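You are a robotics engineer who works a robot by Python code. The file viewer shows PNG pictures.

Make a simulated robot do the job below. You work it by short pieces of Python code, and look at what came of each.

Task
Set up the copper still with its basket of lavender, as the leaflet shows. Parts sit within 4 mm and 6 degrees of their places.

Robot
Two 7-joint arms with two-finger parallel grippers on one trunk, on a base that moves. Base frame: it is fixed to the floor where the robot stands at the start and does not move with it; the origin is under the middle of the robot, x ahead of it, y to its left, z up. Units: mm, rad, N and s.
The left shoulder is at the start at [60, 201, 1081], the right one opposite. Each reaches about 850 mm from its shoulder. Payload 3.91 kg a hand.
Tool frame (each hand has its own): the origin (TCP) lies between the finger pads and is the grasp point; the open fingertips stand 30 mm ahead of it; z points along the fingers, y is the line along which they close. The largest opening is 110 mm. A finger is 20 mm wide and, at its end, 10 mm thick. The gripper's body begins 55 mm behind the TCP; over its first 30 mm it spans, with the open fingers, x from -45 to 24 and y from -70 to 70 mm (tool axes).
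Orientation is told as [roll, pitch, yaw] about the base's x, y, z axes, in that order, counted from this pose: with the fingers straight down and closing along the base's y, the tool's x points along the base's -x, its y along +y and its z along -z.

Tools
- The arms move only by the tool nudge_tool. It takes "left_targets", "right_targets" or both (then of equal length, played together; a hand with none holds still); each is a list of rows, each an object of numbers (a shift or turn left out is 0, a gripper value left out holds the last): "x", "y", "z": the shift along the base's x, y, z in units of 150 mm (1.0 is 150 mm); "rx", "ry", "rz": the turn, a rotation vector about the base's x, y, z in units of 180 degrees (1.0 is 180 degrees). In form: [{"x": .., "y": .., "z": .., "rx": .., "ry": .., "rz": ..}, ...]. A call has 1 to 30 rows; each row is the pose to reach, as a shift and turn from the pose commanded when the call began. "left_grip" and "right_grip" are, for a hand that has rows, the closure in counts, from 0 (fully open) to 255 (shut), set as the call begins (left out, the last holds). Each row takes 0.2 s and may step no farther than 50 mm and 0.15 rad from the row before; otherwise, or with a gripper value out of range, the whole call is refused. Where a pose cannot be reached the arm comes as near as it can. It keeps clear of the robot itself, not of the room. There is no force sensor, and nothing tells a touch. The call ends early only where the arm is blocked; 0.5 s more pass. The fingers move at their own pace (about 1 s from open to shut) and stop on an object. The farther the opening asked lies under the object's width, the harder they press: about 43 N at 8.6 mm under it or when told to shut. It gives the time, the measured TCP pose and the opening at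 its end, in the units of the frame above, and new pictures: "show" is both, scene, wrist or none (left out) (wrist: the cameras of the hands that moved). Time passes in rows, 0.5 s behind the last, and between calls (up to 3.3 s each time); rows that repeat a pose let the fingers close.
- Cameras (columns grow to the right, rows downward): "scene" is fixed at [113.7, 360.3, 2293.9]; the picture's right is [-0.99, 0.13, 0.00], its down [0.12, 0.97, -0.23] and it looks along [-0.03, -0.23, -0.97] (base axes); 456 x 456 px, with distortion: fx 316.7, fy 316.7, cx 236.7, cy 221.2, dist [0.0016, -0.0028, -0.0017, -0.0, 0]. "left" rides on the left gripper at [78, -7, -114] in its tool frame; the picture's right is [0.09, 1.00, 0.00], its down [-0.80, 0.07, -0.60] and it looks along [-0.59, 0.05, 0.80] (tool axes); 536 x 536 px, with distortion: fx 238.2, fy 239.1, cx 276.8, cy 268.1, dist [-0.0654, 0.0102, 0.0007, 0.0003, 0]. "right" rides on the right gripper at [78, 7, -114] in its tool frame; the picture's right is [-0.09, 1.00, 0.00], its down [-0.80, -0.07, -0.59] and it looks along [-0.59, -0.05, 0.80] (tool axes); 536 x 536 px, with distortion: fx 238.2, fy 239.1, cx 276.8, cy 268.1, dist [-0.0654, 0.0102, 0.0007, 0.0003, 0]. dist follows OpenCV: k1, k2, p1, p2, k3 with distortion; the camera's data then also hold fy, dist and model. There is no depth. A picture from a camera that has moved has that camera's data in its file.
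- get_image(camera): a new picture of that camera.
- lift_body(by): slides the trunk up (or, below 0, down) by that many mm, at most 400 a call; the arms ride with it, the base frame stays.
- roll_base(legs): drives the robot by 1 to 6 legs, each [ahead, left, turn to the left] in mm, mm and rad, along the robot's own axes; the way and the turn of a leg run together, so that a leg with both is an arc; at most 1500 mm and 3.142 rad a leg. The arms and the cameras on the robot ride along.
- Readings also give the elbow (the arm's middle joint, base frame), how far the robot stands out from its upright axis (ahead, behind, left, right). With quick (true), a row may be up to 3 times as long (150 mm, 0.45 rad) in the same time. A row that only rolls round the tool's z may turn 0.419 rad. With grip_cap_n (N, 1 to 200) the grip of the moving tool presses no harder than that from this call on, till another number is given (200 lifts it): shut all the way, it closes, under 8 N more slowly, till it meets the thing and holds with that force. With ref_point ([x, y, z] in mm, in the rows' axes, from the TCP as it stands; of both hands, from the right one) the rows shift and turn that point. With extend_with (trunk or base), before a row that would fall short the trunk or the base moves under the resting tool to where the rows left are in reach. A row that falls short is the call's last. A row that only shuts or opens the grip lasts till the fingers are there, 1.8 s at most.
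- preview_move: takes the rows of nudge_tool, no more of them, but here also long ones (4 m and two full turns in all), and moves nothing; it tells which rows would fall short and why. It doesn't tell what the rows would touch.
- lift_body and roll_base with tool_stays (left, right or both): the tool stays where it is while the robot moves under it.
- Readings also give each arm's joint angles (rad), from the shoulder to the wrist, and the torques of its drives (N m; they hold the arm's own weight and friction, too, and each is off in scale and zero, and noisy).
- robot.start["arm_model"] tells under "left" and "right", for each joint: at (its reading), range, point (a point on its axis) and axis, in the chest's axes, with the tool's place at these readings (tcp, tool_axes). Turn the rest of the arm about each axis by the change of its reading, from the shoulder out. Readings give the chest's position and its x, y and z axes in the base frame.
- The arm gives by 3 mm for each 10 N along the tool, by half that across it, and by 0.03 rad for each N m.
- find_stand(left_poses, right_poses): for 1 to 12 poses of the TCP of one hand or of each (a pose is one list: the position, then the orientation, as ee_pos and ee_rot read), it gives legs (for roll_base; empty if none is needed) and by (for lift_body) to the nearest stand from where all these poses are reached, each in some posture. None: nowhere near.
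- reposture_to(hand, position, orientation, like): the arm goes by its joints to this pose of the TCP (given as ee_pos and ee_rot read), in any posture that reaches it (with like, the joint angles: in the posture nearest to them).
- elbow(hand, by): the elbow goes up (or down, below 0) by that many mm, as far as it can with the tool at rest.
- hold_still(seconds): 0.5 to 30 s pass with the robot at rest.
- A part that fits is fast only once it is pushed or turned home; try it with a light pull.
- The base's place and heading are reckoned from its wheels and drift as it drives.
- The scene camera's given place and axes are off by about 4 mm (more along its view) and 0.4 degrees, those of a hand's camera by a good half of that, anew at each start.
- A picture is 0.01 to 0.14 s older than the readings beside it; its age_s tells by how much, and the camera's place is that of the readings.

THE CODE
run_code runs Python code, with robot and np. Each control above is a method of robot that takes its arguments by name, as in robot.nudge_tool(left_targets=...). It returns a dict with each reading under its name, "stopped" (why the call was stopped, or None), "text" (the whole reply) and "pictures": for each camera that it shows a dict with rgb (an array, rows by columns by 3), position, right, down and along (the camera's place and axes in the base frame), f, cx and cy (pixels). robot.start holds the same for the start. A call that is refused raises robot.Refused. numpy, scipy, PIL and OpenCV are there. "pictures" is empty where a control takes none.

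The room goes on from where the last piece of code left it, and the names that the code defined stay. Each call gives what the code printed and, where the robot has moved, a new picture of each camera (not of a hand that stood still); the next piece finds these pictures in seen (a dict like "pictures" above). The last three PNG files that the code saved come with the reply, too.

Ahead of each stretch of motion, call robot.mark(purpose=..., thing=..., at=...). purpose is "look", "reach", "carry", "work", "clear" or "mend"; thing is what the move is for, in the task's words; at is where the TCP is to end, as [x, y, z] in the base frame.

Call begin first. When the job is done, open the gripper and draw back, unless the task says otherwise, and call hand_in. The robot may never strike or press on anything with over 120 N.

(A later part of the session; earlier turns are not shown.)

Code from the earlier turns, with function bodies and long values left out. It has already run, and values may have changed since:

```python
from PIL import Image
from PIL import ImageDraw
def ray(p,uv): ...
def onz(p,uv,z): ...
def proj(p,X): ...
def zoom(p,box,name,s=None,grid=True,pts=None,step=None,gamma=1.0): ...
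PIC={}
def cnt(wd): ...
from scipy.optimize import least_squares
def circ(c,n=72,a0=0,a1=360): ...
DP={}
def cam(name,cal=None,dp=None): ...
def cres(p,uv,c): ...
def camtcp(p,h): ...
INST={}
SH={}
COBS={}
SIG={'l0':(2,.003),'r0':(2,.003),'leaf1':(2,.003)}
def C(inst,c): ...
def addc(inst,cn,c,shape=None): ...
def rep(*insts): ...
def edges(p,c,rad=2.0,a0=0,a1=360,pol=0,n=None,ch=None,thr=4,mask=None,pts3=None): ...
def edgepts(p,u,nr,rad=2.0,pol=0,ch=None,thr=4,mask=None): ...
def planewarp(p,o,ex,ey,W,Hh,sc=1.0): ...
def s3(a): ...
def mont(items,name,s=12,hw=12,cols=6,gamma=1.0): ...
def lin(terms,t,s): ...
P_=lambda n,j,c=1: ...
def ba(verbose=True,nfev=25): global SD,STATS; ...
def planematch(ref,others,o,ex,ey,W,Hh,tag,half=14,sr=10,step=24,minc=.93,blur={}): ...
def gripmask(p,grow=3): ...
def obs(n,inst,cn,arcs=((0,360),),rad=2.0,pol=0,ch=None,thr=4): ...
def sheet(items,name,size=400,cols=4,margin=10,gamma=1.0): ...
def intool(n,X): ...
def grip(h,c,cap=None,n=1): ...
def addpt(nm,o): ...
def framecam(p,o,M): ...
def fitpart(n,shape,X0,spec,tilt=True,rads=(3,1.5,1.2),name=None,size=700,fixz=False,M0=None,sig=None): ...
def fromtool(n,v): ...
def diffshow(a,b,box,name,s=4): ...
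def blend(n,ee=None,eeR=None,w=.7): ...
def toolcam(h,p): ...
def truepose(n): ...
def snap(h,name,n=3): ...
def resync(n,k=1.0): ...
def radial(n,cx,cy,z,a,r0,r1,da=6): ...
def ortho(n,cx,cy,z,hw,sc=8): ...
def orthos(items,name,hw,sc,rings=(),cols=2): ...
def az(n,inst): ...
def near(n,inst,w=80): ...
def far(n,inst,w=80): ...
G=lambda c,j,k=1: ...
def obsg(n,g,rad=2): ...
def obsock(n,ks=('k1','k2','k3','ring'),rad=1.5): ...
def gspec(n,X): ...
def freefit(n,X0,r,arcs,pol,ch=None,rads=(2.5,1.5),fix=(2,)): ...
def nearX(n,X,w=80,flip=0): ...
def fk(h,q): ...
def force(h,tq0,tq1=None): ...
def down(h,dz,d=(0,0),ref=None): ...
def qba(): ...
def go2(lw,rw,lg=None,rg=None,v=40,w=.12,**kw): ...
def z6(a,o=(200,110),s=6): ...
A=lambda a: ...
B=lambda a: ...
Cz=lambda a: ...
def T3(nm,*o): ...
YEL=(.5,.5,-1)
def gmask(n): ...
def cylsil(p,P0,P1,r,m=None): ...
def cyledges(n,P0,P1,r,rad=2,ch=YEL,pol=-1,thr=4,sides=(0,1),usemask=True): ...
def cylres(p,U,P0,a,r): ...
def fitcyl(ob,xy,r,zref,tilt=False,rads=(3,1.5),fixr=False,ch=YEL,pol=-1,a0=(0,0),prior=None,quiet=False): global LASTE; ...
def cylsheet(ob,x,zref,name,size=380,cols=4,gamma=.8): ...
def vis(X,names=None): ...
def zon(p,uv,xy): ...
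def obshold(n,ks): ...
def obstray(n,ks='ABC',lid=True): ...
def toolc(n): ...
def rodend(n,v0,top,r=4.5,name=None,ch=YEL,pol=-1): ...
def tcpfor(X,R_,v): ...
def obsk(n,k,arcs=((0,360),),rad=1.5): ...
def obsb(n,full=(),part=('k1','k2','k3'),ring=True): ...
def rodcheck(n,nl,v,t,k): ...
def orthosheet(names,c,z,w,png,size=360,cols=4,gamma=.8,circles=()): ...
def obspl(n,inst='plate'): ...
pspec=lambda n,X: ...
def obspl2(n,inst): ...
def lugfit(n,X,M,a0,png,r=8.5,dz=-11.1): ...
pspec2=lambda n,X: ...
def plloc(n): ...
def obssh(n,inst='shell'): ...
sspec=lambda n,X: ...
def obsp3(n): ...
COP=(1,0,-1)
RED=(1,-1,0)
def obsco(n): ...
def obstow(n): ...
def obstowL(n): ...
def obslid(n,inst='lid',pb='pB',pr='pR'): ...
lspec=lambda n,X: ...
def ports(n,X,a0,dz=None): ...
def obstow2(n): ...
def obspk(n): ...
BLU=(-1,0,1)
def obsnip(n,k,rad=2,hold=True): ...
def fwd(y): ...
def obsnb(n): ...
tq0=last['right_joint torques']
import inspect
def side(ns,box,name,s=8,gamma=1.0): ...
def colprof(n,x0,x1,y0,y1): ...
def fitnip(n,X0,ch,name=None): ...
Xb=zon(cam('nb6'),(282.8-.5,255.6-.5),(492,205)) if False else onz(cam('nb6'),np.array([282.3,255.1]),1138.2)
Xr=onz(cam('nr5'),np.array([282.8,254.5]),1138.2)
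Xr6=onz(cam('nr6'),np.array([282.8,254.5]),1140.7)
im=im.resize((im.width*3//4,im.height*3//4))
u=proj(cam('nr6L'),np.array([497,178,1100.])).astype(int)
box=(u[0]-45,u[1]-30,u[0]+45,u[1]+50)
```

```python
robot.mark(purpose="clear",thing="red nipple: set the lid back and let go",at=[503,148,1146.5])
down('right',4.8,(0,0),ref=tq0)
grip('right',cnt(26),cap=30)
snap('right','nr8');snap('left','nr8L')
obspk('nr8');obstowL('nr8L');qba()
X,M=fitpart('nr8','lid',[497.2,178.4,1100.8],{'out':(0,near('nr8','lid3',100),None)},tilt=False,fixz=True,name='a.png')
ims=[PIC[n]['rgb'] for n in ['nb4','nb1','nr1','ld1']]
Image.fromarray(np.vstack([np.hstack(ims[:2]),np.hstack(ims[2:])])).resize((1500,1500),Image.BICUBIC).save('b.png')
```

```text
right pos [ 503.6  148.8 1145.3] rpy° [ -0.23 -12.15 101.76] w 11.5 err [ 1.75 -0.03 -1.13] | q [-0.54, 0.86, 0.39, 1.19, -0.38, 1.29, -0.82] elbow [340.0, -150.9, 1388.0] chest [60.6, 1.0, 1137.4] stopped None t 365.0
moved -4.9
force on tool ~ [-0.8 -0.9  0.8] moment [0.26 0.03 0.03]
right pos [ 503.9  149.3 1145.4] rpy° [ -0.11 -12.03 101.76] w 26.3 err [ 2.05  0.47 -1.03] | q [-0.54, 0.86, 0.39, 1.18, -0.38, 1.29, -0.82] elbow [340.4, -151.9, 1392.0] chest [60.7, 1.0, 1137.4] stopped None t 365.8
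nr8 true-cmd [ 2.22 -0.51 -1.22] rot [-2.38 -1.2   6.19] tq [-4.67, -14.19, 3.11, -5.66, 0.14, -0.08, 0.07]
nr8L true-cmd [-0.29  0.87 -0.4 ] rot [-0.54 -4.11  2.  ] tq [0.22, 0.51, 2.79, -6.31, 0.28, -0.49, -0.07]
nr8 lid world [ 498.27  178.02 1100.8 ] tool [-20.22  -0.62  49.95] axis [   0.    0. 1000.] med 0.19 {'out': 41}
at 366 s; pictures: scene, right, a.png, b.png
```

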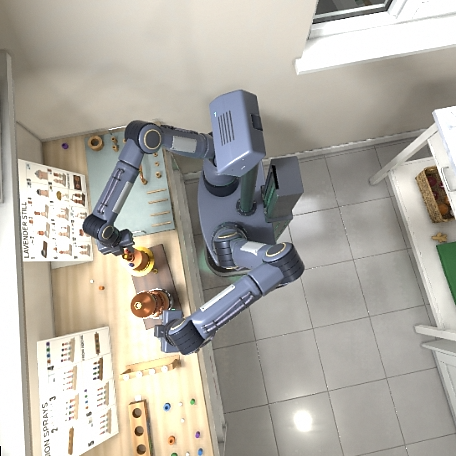

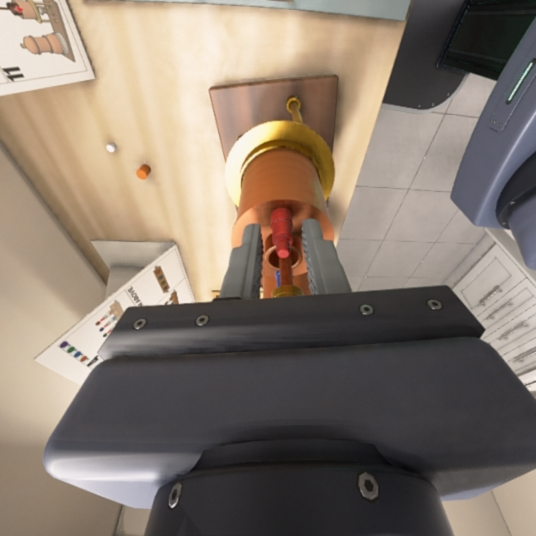

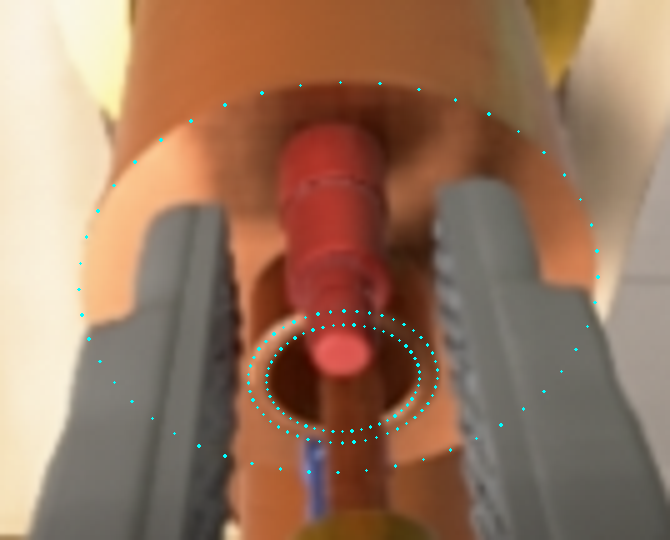

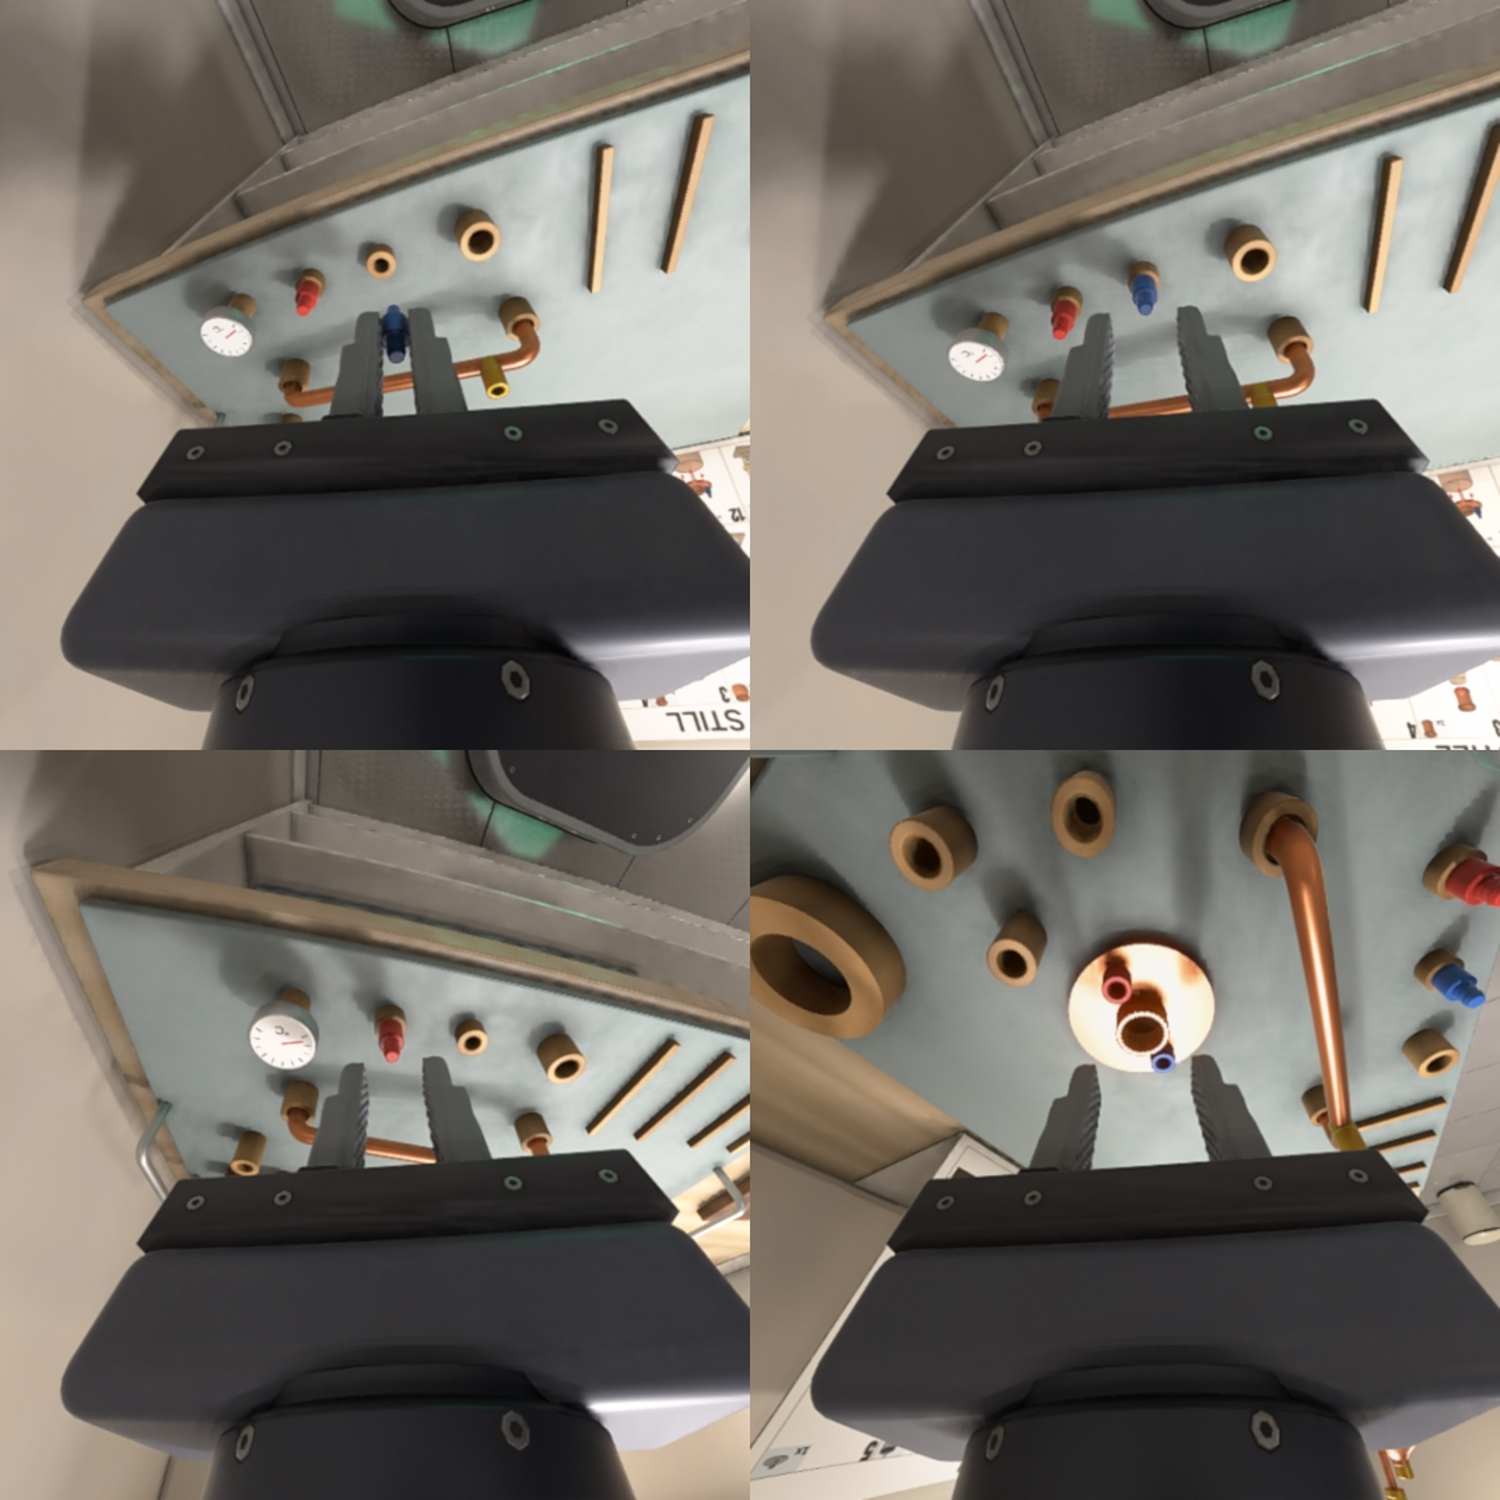

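```python
def crops(ns,pts,name,size=500,cols=3,margin=12,marks=None,gamma=1.0):
    tiles=[]
    for n in ns:
        p=cam(n);u=proj(p,np.array(pts,float));lo=u.min(0)-margin;hi=u.max(0)+margin
        w=int((hi-lo).max());x0,y0=((lo+hi)/2-w/2).astype(int);s=size/w
        a=(255*(p['rgb']/255.)**gamma).astype(np.uint8)
        t=Image.fromarray(a).crop((x0,y0,x0+w,y0+w)).resize((size,size),Image.BICUBIC);d=ImageDraw.Draw(t)
        if marks is not None:
            for X,Y in (proj(p,np.array(marks))-[x0,y0]+.5)*s: d.ellipse([X-1,Y-1,X+1,Y+1],fill=(0,255,255))
        for k in COBS:
            if marks is not None and k[0]==n:
                for X,Y in (COBS[k]-[x0,y0]+.5)*s: d.ellipse([X-1,Y-1,X+1,Y+1],fill=(255,0,255))
        d.text((3,3),'%s o=(%d,%d) s=%.2f'%(n,x0,y0,s),fill=(255,0,0));tiles.append(t)
    o=Image.new('RGB',(size*min(cols,len(tiles)),size*((len(tiles)-1)//cols+1)))
    for i,t in enumerate(tiles): o.paste(t,(i%cols*size,i//cols*size))
    o.save(name)
PP=[(480,-180,860),(480,-180,945),(490,-390,860),(490,-390,930)]
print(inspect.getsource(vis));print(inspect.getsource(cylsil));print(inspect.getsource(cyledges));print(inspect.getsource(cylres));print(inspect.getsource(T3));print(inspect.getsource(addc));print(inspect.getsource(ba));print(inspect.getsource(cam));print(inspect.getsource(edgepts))
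print(vis((480,-232,940)));print(vis((490,-375,890)))
crops(['nb4','sv3','sv1','sh1','sh2','rc1','rc2','pl1','pl4'],PP,'a.png')
```

```text
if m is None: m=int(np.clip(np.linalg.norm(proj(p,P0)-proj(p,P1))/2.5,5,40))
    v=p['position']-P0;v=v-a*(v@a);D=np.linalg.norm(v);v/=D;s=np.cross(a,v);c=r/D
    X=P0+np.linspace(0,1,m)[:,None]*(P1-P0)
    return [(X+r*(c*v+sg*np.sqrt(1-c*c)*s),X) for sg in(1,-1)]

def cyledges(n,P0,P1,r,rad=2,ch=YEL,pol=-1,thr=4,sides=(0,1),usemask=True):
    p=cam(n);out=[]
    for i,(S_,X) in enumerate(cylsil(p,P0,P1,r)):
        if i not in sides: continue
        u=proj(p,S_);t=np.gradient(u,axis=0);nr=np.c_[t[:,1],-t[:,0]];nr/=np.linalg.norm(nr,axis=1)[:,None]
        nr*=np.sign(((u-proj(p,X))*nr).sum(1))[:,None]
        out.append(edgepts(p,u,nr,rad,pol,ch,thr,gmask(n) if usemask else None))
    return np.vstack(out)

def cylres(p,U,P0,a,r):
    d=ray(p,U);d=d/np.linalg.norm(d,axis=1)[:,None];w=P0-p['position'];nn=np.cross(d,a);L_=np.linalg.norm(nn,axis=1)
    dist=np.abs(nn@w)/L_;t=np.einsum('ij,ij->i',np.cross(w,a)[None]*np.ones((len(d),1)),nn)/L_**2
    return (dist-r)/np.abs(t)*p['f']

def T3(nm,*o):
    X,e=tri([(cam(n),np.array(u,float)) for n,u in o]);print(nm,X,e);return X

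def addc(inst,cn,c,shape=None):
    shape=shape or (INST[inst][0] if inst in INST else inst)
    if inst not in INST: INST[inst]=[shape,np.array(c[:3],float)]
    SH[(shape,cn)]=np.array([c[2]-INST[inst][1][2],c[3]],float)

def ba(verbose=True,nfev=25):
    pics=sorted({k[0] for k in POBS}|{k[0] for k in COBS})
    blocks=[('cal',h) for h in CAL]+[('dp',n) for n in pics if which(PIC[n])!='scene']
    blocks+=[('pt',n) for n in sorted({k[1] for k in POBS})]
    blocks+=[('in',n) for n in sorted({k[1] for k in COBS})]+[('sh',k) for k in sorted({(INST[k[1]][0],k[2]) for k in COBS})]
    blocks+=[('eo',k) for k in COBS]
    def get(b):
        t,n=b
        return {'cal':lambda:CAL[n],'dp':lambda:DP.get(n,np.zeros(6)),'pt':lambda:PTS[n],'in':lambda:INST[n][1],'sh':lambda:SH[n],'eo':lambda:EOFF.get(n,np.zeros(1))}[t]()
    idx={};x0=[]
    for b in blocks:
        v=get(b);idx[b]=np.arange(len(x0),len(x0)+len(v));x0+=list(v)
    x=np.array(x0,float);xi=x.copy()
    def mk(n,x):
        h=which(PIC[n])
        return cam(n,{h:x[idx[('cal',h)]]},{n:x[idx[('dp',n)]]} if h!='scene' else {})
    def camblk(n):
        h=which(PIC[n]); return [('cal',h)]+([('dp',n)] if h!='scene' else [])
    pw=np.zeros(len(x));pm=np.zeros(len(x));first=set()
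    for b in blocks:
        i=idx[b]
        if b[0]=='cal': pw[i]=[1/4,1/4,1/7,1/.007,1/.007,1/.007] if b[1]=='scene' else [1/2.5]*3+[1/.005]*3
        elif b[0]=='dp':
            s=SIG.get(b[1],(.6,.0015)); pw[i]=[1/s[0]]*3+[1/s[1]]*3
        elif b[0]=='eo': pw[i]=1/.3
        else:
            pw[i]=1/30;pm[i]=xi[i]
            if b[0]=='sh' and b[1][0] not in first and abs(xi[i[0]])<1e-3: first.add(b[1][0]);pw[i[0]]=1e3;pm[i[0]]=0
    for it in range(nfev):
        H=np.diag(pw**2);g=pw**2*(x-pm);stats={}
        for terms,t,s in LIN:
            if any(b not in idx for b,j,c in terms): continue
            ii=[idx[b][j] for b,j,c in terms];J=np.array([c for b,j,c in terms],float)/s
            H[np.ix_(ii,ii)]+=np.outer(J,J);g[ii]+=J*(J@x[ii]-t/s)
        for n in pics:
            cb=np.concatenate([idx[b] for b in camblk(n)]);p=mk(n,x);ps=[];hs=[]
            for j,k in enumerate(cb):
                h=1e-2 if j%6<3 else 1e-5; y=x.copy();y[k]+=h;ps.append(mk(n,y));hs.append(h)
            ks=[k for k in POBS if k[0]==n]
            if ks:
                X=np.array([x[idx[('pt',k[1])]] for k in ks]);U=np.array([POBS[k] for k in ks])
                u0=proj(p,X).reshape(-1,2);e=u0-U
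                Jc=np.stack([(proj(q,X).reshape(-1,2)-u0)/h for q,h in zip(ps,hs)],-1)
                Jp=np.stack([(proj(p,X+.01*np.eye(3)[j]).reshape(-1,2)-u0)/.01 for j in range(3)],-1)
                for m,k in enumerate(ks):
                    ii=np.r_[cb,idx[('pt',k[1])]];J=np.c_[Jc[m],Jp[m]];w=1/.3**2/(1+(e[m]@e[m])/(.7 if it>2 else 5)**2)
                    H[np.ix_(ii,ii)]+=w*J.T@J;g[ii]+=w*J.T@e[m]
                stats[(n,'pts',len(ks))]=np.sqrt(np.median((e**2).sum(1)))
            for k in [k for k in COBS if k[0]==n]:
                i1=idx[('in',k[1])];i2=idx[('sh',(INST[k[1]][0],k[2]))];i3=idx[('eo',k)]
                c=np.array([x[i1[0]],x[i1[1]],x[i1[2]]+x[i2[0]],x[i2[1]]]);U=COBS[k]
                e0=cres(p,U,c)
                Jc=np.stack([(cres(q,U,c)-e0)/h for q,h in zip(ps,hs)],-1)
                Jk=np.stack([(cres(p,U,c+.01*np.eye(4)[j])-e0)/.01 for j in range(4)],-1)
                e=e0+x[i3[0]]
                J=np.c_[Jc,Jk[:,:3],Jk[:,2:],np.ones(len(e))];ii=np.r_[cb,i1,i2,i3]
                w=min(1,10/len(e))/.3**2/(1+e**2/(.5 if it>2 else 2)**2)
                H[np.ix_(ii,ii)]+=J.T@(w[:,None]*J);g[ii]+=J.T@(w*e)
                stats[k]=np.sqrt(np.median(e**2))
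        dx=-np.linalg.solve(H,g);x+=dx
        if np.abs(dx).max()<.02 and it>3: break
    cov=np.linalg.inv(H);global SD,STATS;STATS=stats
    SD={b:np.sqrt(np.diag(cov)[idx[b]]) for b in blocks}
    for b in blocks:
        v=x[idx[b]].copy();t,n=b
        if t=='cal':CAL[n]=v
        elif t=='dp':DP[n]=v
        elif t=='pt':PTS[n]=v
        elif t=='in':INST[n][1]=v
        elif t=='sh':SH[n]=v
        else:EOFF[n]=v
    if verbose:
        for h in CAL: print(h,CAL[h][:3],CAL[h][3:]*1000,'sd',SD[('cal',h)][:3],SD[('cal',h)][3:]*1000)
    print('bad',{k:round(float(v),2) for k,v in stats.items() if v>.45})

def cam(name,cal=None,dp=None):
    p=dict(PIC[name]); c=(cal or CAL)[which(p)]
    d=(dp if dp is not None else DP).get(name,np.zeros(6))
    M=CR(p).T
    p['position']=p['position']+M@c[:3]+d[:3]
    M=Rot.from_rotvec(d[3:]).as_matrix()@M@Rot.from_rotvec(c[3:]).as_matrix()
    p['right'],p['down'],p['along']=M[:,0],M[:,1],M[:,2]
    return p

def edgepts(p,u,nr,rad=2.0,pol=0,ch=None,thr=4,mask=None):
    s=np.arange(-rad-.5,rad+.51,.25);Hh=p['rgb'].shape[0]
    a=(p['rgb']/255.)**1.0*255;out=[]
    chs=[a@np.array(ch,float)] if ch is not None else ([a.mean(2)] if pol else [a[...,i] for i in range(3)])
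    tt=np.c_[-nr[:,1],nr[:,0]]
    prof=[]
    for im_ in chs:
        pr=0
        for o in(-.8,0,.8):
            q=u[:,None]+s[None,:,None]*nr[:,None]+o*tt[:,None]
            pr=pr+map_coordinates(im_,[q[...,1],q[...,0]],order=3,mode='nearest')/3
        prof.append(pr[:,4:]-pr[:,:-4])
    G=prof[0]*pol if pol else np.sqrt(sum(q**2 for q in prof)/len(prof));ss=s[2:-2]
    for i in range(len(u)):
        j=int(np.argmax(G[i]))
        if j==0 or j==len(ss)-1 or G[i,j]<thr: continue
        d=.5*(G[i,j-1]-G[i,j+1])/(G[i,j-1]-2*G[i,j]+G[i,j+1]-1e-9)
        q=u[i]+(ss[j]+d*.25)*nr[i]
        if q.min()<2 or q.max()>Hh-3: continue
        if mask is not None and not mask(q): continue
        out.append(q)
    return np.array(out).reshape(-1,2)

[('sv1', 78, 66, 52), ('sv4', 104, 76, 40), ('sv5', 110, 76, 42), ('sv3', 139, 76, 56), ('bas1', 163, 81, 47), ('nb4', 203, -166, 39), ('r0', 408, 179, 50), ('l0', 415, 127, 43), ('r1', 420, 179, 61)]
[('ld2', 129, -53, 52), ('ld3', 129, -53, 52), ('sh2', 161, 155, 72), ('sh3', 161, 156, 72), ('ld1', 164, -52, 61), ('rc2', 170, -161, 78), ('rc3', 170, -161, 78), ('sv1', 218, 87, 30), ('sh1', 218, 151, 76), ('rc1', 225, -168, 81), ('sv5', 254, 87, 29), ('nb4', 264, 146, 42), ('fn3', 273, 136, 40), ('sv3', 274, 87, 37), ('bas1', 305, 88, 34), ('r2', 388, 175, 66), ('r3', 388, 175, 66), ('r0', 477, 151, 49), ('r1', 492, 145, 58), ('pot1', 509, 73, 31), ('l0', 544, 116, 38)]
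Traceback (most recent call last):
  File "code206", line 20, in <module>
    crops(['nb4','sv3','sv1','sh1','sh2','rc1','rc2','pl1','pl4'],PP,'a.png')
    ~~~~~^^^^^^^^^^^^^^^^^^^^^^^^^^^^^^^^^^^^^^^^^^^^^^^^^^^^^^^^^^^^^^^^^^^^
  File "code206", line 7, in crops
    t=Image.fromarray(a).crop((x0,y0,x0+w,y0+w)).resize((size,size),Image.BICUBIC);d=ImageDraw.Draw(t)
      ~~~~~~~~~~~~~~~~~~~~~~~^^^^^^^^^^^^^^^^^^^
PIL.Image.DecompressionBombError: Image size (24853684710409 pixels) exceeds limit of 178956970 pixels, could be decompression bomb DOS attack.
at 366 s; pictures: none, as the robot has not moved
```

```python
def grid(ns,name,cols=3,size=536):
    o=Image.new('RGB',(size*min(cols,len(ns)),size*((len(ns)-1)//cols+1)))
    for i,n in enumerate(ns):
        t=Image.fromarray(PIC[n]['rgb']).resize((size,size),Image.BICUBIC);ImageDraw.Draw(t).text((3,3),n,fill=(255,0,0));o.paste(t,(i%cols*size,i//cols*size))
    o.save(name)
grid(['sv1','sv3','sv4','sv5','bas1','sh1','sh2','rc1','ld2'],'a.png')
zoom(PIC['nb4'],(190,200,400,310),'b.png',s=7)
```

```text
at 366 s; pictures: a.png, b.png
```

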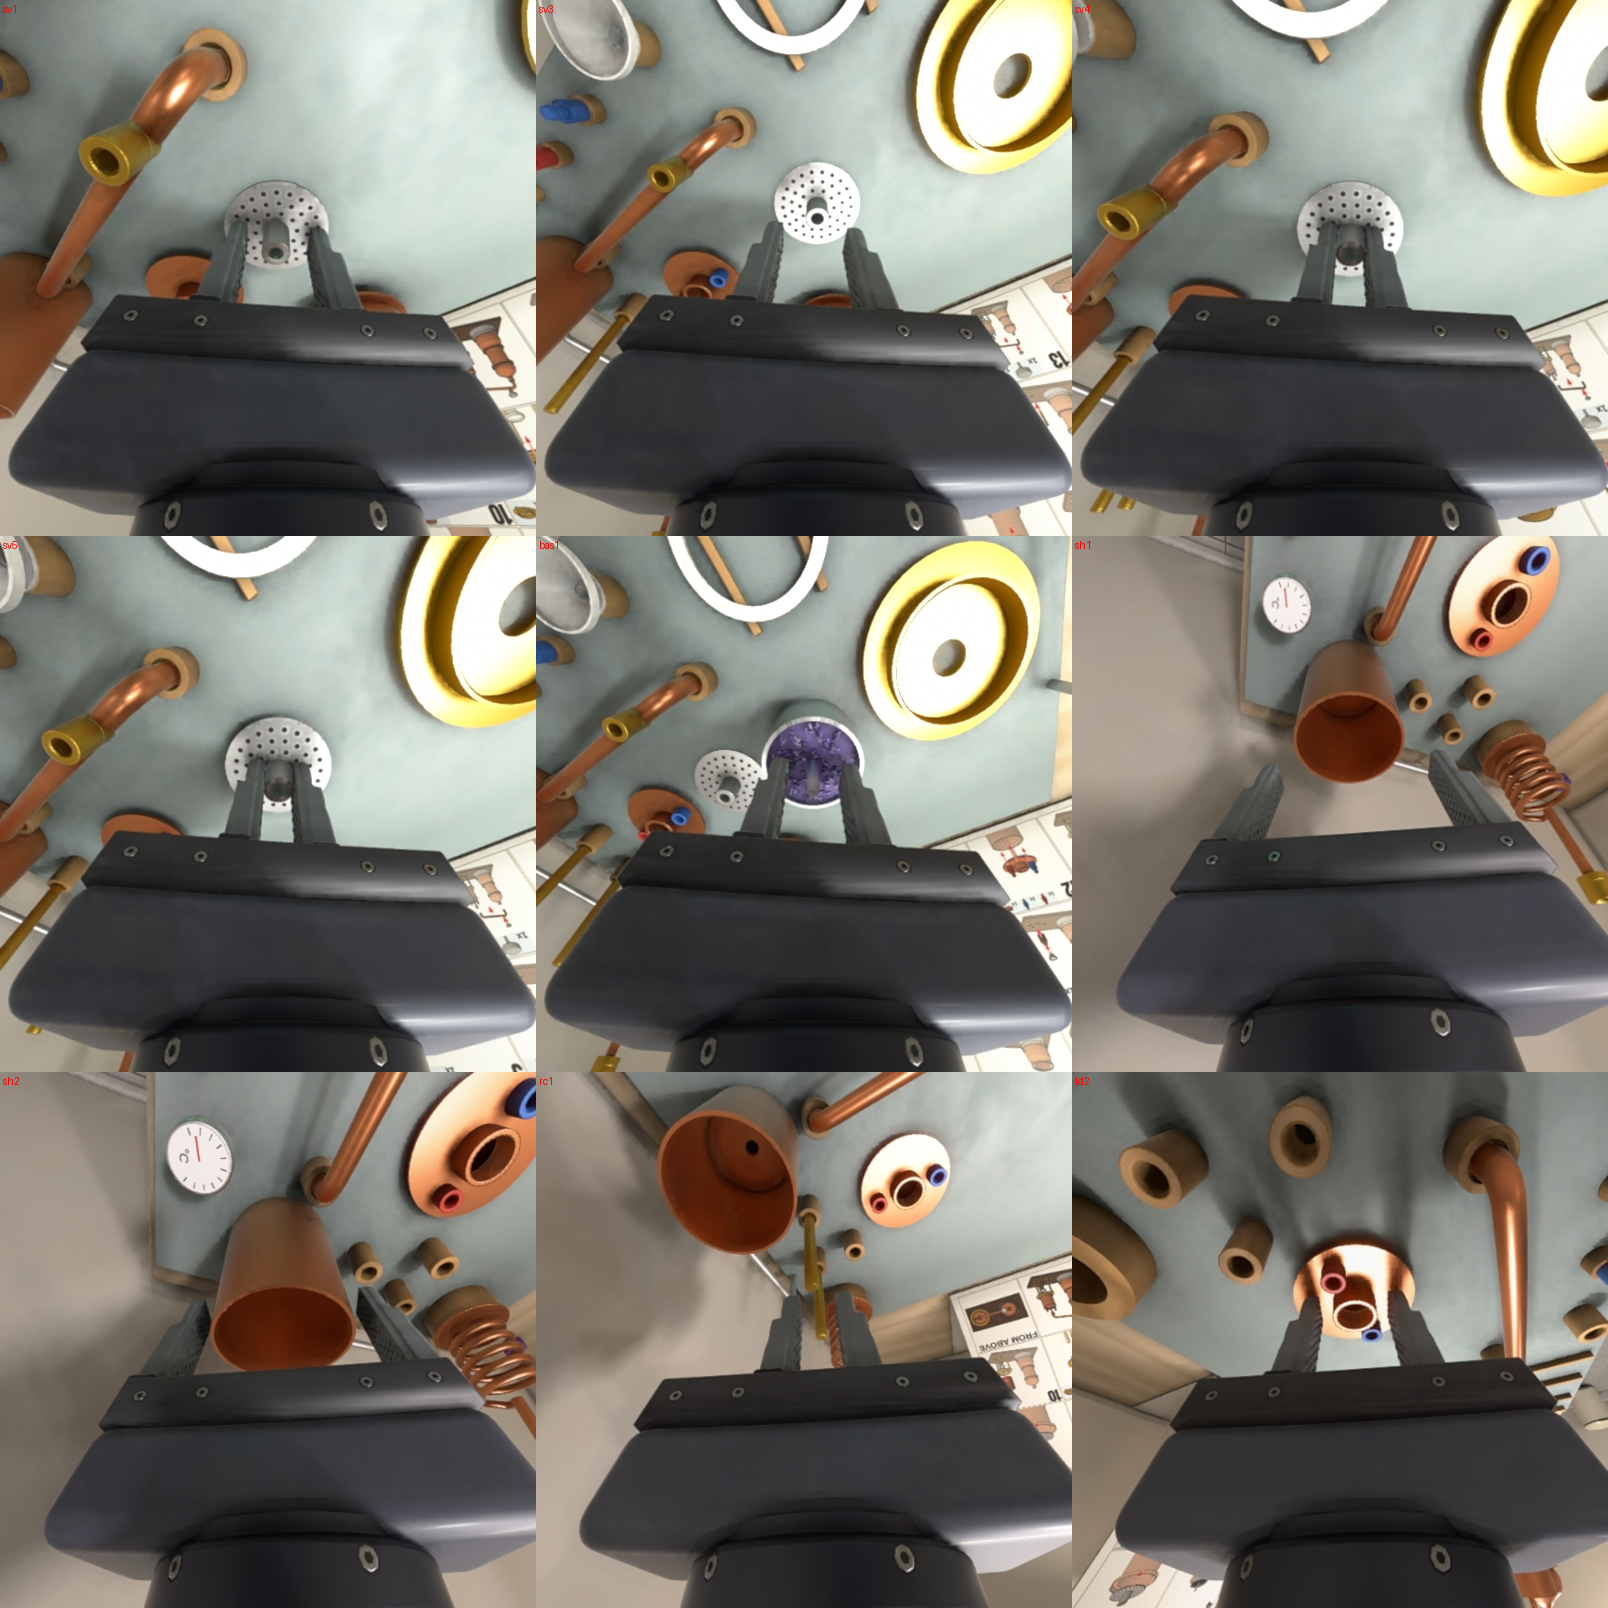

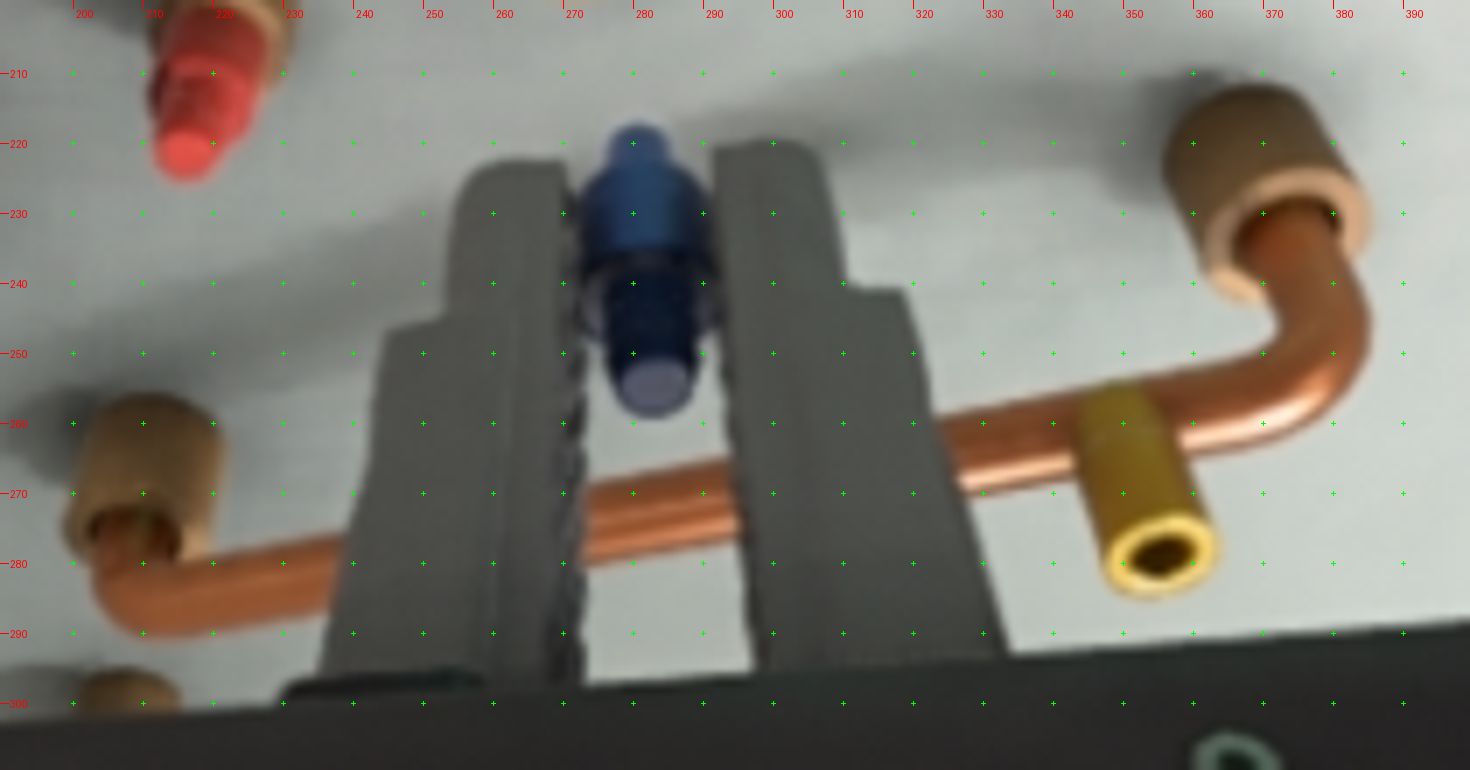

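```python
TW=T3('tw',('nb4',(355.3,278.7)),('sv1',(104,159)),('sv3',(662-536,178)),('sv4',(1118-1072,218)),('sv5',(62,746-536)),('bas1',(617-536,729-536)))
HA=T3('hA',('nb4',(373,232.5)),('sv1',(212,68)),('sv3',(730-536,129)),('sv5',(168,674-536)),('bas1',(691-536,683-536)))
HB=T3('hB',('nb4',(208.5,276)),('ld2',(1487-1072,1162-1072)),('ld1',((1290-750)*536/750,(835-750)*536/750)),('nr1',(297*536/750,(1112-750)*536/750)))
print(np.linalg.norm(HA-HB),np.degrees(np.arctan2(*(HA-HB)[1::-1])))
for n in ['nb4','nb1','nr1','ld1','ld2','sv1','sv3','sv4','sv5','bas1','sh1','sh2','rc1']:
    print(n,DP.get(n),SIG.get(n),[k[1:] for k in COBS if k[0]==n][:8])
```

```text
tw [ 486.72 -240.31  934.39] [[0.3, -0.1], [2.0, 1.7], [-1.2, -0.9], [3.4, 0.2], [-0.3, 0.3], [-1.8, -0.2]]
hA [ 485.08 -210.95  882.51] [[-0.6, 0.4], [0.6, -0.9], [1.2, -0.6], [-2.0, 0.3], [0.3, -0.1]]
hB [ 495.21 -390.86  883.66] [[-0.3, -0.4], [2.6, -1.4], [-2.3, 1.9], [-0.0, 0.3]]
180.19705026051517 93.22301533970784
nb4 [ 0.49  0.32  0.06  0.   -0.    0.  ] None [('th', 'face')]
nb1 [ 0.7  -0.15 -0.37  0.   -0.    0.  ] None [('nB', 'base'), ('nB', 'hbot'), ('nB', 'top'), ('nB', 'sh'), ('nR', 'base'), ('nR', 'hbot'), ('nR', 'top'), ('nR', 'sh')]
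nr1 [ 0.26 -0.43 -0.08 -0.    0.    0.  ] None [('nR', 'base'), ('nR', 'hbot'), ('nR', 'top'), ('nR', 'sh'), ('th', 'face')]
ld1 [-0.18 -0.27  0.01  0.   -0.    0.  ] None [('lid', 'out'), ('lid', 'hin'), ('pB', 'in'), ('pR', 'in'), ('nB', 'base'), ('nB', 'hbot'), ('nB', 'top'), ('nB', 'sh')]
ld2 [ 0.15  0.12 -0.2  -0.   -0.   -0.  ] None [('lid', 'out'), ('lid', 'hin'), ('pB', 'in'), ('pR', 'in'), ('hA', 'in'), ('hA', 'out'), ('hB', 'in'), ('hB', 'out')]
sv1 [-0.05 -0.38 -0.08 -0.   -0.   -0.  ] None [('sieve', 'out'), ('sieve', 'kin')]
sv3 [-0.67 -0.06  0.04  0.    0.    0.  ] None [('sieve2', 'out'), ('plate', 'out'), ('g2', 'out'), ('sieve2', 'kin'), ('dome', 'foot'), ('fun', 'top'), ('fun', 'collar'), ('nB', 'base')]
sv4 None None []
sv5 [-0.07 -0.51  0.33 -0.    0.    0.  ] None [('fun', 'collar')]
bas1 [-0.25  0.52 -0.77 -0.   -0.   -0.  ] None [('basket', 'rim'), ('plate', 'out'), ('g2', 'out'), ('sieve', 'out'), ('sieve', 'kin'), ('sieve', 'knob'), ('basket', 'rin'), ('fun', 'top')]
sh1 [-0.31  0.3   0.17  0.    0.    0.  ] None [('shell', 'in'), ('shell', 'top'), ('hA', 'in'), ('hA', 'out'), ('hB', 'in'), ('hB', 'out'), ('hC', 'in'), ('hC', 'out')]
sh2 [-0.05 -0.51 -0.07 -0.    0.    0.  ] None [('shell', 'in'), ('shell', 'top'), ('hA', 'in'), ('hA', 'out'), ('hB', 'in'), ('hB', 'out'), ('hC', 'in'), ('hC', 'out')]
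rc1 [-0.65 -0.98 -0.05 -0.    0.   -0.  ] None [('hA', 'in'), ('hA', 'out'), ('hB', 'in'), ('hB', 'out'), ('hC', 'in'), ('hC', 'out'), ('lid', 'out'), ('lid', 'hin')]
at 366 s; pictures: none, as the robot has not moved
```

```python
INST['wA']=['phold',HA.copy()];INST['wB']=['phold',HB.copy()];INST['tw']=['well',TW.copy()]
SH[('phold','out')]=np.array([0,12.]);SH[('phold','in')]=np.array([0,8.]);SH[('phold','bot')]=np.array([-22.,12.])
SH[('well','out')]=np.array([0,7.]);SH[('well','in')]=np.array([0,4.])
sheet([(n,'tw') for n in ['nb4','sv1','sv3','sv4','sv5','bas1']]+[(n,'wA') for n in ['nb4','nb1','sv1','sv3','sv5','bas1']]+[(n,'wB') for n in ['nb4','nr1','ld1','ld2','sh2','rc1']],'a.png',size=260,cols=6)
```

```text
at 366 s; pictures: a.png
```

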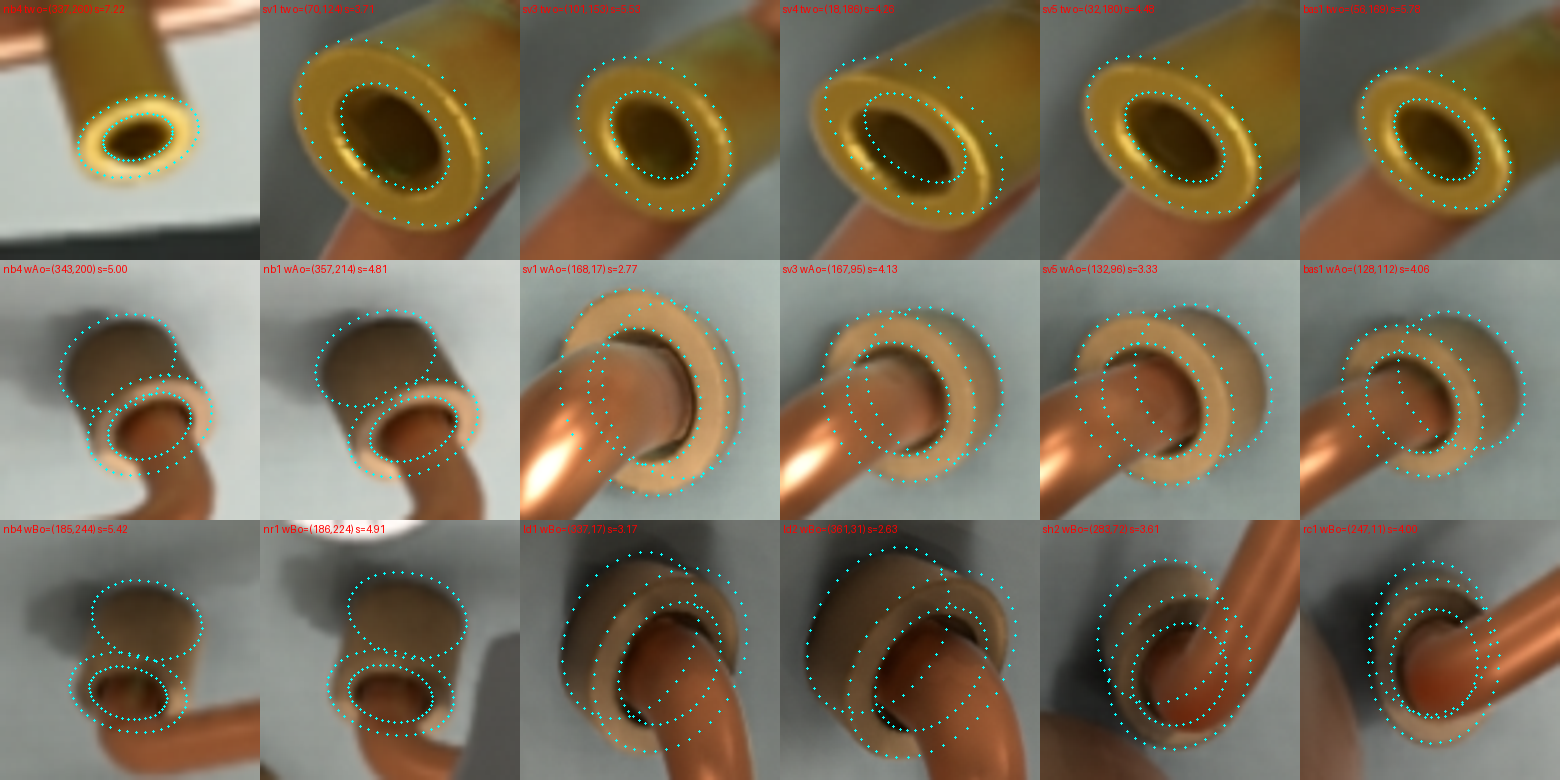

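```python
SH[('phold','out')]=np.array([0,11.5]);SH[('phold','in')]=np.array([0,7.5]);SH[('phold','bot')]=np.array([-22.,11.5]);SH[('well','in')]=np.array([0,3.7])
for it in range(2):
    for n in ['nb4','sv1','sv3','sv5','bas1']:
        obs(n,'tw','in',arcs=near(n,'tw',110),pol=1,rad=2.5 if it==0 else 1.5);obs(n,'tw','out',arcs=far(n,'tw',75),pol=-1,rad=2.5 if it==0 else 1.5,ch=YEL)
    for n,k in [('nb4','wA'),('nb1','wA'),('sv1','wA'),('sv3','wA'),('sv5','wA'),('bas1','wA'),('nb4','wB'),('nr1','wB'),('ld1','wB'),('ld2','wB')]:
        obs(n,k,'in',arcs=near(n,k,60),pol=1,rad=2.5 if it==0 else 1.5)
        if n not in('sv1',): obs(n,k,'bot',arcs=near(n,k,60),pol=-1,rad=2.5 if it==0 else 1.5,ch=COP)
        a=az(n,k);obs(n,k,'out',arcs=((a+75,a+115),(a-115,a-75)),pol=-1,rad=2.5 if it==0 else 1.5,ch=COP)
    qba()
for k in('tw','wA','wB'):print(k,INST[k][1],SD[('in',k)])
print({k:v for k,v in SH.items() if k[0] in('well','phold')})
d=INST['wA'][1]-INST['wB'][1];print(np.linalg.norm(d),np.degrees(np.arctan2(d[1],d[0])))
sheet([(n,'tw') for n in ['nb4','sv1','sv3','sv4','sv5','bas1']]+[(n,'wA') for n in ['nb4','nb1','sv1','sv3','sv5','bas1']]+[(n,'wB') for n in ['nb4','nr1','ld1','ld2','sh2','rc1']],'a.png',size=260,cols=6)
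# run: points on the centre line in nb4, cut with the vertical plane through the holders
A_,B_=INST['wA'][1],INST['wB'][1];e=d/np.linalg.norm(d);e[2]=0;nrm=np.cross(e,[0,0,1])
def onplane(n,uv):
    p=cam(n);r=ray(p,np.array(uv,float));r=np.ravel(r);t=((A_-p['position'])@nrm)/(r@nrm);X=p['position']+t*r;return (X-B_)@e,X[2]
for uv in [(212,285),(236,281.5),(275,274.2),(292,271),(325,264.3),(340,261.8),(365,258),(374,255),(378,247),(375,236),(207,278)]: print(uv,np.round(onplane('nb4',uv),1))
```

```text
tw [ 486.99 -240.66  934.84] [0.15 0.18 0.37]
wA [ 485.2  -210.88  884.1 ] [0.14 0.16 0.43]
wB [ 496.17 -390.61  884.2 ] [0.16 0.16 0.42]
{('phold', 'out'): array([-0.46, 11.69]), ('phold', 'in'): array([-0.  ,  7.75]), ('phold', 'bot'): array([-21.38,  11.64]), ('well', 'out'): array([-0.29,  6.99]), ('well', 'in'): array([-0.  ,  3.99])}
180.06145917996193 93.49351661418332
(212, 285) [  7.  899.2]
(236, 281.5) [ 36.  902.8]
(275, 274.2) [ 78.7 906. ]
(292, 271) [ 96.1 907.3]
(325, 264.3) [128.2 909.1]
(340, 261.8) [142.  910.6]
(365, 258) [164.  913.3]
(374, 255) [172.3 912.3]
(378, 247) [178.6 903.6]
(375, 236) [180.7 887.9]
(207, 278) [ -2.  886.1]
at 366 s; pictures: a.png
```

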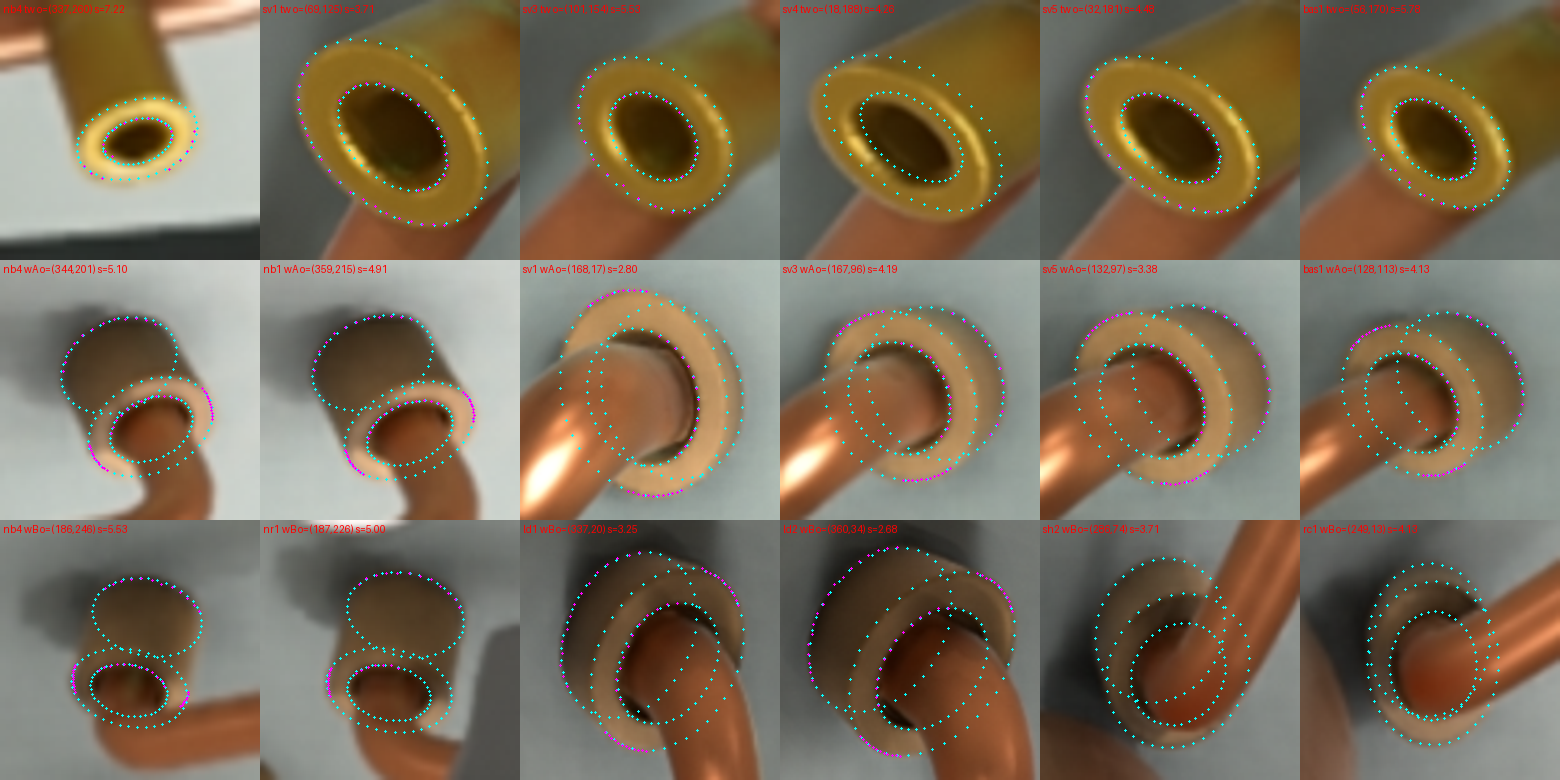

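```python
A_,B_=INST['wA'][1].copy(),INST['wB'][1].copy()
def PT(s,z,l=0): return np.array([*(B_[:2]+e[:2]/np.linalg.norm(e[:2])*s+nrm[:2]*l),z])
x=np.array([0,900.5,0,912.5,5.8])
def runpts(x,s0,s1):
    f=lambda s:PT(s,x[1]+(x[3]-x[1])*(s-10)/150,x[0]+(x[2]-x[0])*(s-10)/150)
    return f(s0),f(s1)
views=[('nb4',20,138),('nb1',60,138),('nr1',20,80),('ld1',25,135),('ld2',25,90),('sv1',30,120),('sv3',30,120),('bas1',30,120),('sh2',25,70),('rc1',25,70)]
for rad in(3,1.5):
    EE=[(n,cyledges(n,*runpts(x,a,b),x[4],rad=rad,ch=COP,pol=-1)) for n,a,b in views]
    def f(x):
        P0,P1=runpts(x,10,160);a=(P1-P0)/np.linalg.norm(P1-P0)
        return np.concatenate([cylres(cam(n),U,P0,a,x[4]) for n,U in EE if len(U)])
    s=least_squares(f,x,loss='cauchy',f_scale=.4);x=s.x;print(x,np.median(np.abs(s.fun)),[len(U) for n,U in EE])
RUN=x.copy()
P0,P1=runpts(x,10,160);a=(P1-P0)/np.linalg.norm(P1-P0)
for n,U in EE: print(n,np.round(np.median(cylres(cam(n),U,P0,a,x[4])),2),np.round(np.std(cylres(cam(n),U,P0,a,x[4])),2))
print([k for k in PIC])
zoom(PIC['sv1'],(150,10,270,120),'a.png',s=8,grid=False)
print(vis((700,-120,865)))
```

```text
[ -0.03 900.38   0.08 913.11   5.62] 0.10702932486388708 [10, 18, 14, 80, 76, 80, 66, 58, 50, 46]
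[ -0.01 900.37   0.07 913.13   5.63] 0.09253055055846712 [10, 18, 14, 80, 78, 67, 60, 47, 50, 46]
nb4 -0.36 0.2
nb1 -0.04 0.08
nr1 -0.33 0.24
ld1 -0.11 0.19
ld2 0.0 0.13
sv1 0.1 0.32
sv3 0.05 0.24
bas1 0.03 0.2
sh2 0.03 0.11
rc1 0.01 0.09
['leaf1', 'scene1', 'r1', 'leaf2', 'l0', 'r0', 's0', 'leaf2b', 'pot1', 'toolL', 'toolR', 'pot2', 'hob1', 's2', 'hob1b', 'hob2', 'hob3', 'hob4', 'g1a', 's3', 'g1b', 'g1c', 'g1d', 'g1e', 'g1f', 'col1', 's4', 'col2', 'col3', 'col4', 'col5', 'bas1', 's5', 'bas2', 'bas3', 'bas4', 'sv1', 'r2', 'sv2', 's6', 'r3', 'sv3', 'sv4', 'sv5', 'sv6', 'sv7', 'sv8', 'sv9', 'g2a', 'g2b', 'g2c', 'g2d', 'g2e', 'g2f', 'dm1', 'dm2', 'dm3', 'dm4', 'dm5', 'dm6', 'dm7', 's7', 'bt1', 'lp1', 'bt2', 'bt3', 'bt4', 'bt5', 'bt6', 'fn1', 'fn2', 'fn3', 'fn4', 'lp2', 'fn5', 'lp3', 'fn6', 'fn7', 'ra1', 'ra2', 'ra3', 'ra4', 'ra5', 'lp4', 'ra6', 'ra7', 'ra8', 'rc1', 'lp5', 'rc2', 'rc3', 'rc5', 'lp6', 'rc6', 'rb1', 'rb2', 'rb3', 'rb5', 'lp7', 'rb6', 'pl1', 'lp8', 'pl2', 'pl3', 'pl4', 'pl5', 'lp9', 's8', 'pl6', 'pl7', 'pl8', 'pl9', 'pl10', 'lp10', 'pl11', 'pl12', 'pl13', 'pl14', 'pl15', 'pl16', 'pl17', 'pl18', 'pl19', 'pl20', 'sh1', 'lp11', 'sh2', 'sh3', 'sh4', 'lp12', 'sh5', 'lp13', 'sh6', 'sh7', 'co1', 'lp14', 'co2', 'co3', 'co4', 'lp15', 'co5', 'lp16', 'co6', 'co7', 'lp17', 'co8', 'co9', 'lp18', 'ld1', 'lp19', 'ld2', 'ld3', 'ld4', 'lp20', 'ld5', 'ld6', 'lp21', 'ld7', 'lp22', 'ld8', 'lp23', 'ld9', 'ld10', 'lp24', 'nb1', 'nb2', 'nb3', 'nb4', 'nb5', 'lp25', 'nb6', 'nb7', 'lp26', 'nb8', 'nr1', 'lp27', 'nr2', 'nr3', 'nr4', 'lp28', 'nr5', 'nr6', 'nr6L', 'nr6S', 'nr7', 'nr7L', 'nr8', 'nr8L']
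[('dm2', 208, -156, 53), ('dm3', 208, -157, 53), ('dm4', 214, -157, 55), ('col2', 231, 153, 60), ('dm1', 250, -164, 58), ('sv1', 251, -161, 32), ('pl7', 264, -177, 24), ('pl8', 265, -177, 25), ('pot2', 273, 118, 49), ('sv3', 280, -169, 42), ('pl6', 282, -177, 31), ('bt1', 298, -110, 51), ('col1', 301, 153, 66), ('pl9', 337, -175, 44), ('pot1', 344, 118, 58), ('rb6', 436, 146, 28), ('rb5', 445, 146, 30), ('pl5', 478, 135, 37), ('sh5', 520, 137, 37), ('sh6', 521, 137, 37), ('sh7', 521, 137, 37), ('sh4', 537, 137, 39), ('co5', 549, 142, 45), ('co4', 599, 142, 50), ('sv8', 652, 123, 29), ('bas3', 657, 123, 29), ('sv7', 666, 123, 31), ('col5', 667, 126, 28), ('col4', 668, 126, 28), ('g2d', 672, 123, 32), ('g2e', 672, 123, 32), ('g2f', 673, 123, 32), ('g2c', 676, 123, 33), ('col3', 680, 126, 30), ('sv6', 681, 123, 33), ('sv9', 682, 123, 33), ('bas4', 684, 123, 33), ('sv2', 686, 124, 32), ('bas2', 714, 123, 37), ('dm6', 714, 127, 31), ('dm7', 714, 127, 31), ('dm5', 728, 127, 33), ('lp19', 876, 130, 33), ('lp1', 877, 130, 33), ('lp5', 877, 130, 33), ('lp7', 877, 130, 33), ('lp8', 877, 130, 33), ('lp9', 877, 130, 33), ('lp10', 877, 130, 33), ('lp11', 877, 130, 33), ('lp12', 877, 130, 33), ('lp13', 877, 130, 33), ('lp14', 877, 130, 33), ('lp15', 877, 130, 33), ('lp16', 877, 130, 33), ('lp20', 877, 130, 33), ('lp25', 877, 130, 33), ('lp26', 877, 130, 33), ('lp27', 877, 130, 33), ('lp28', 877, 130, 33), ('lp2', 878, 130, 33), ('lp3', 878, 130, 33), ('lp4', 878, 130, 33), ('lp6', 878, 130, 33), ('lp17', 878, 130, 33), ('lp18', 878, 130, 33), ('lp21', 878, 130, 33), ('lp22', 878, 130, 33), ('lp23', 878, 130, 33), ('lp24', 878, 130, 33), ('nr6L', 878, 130, 33), ('nr7L', 878, 130, 33), ('nr8L', 878, 130, 33)]
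at 366 s; pictures: a.png
```

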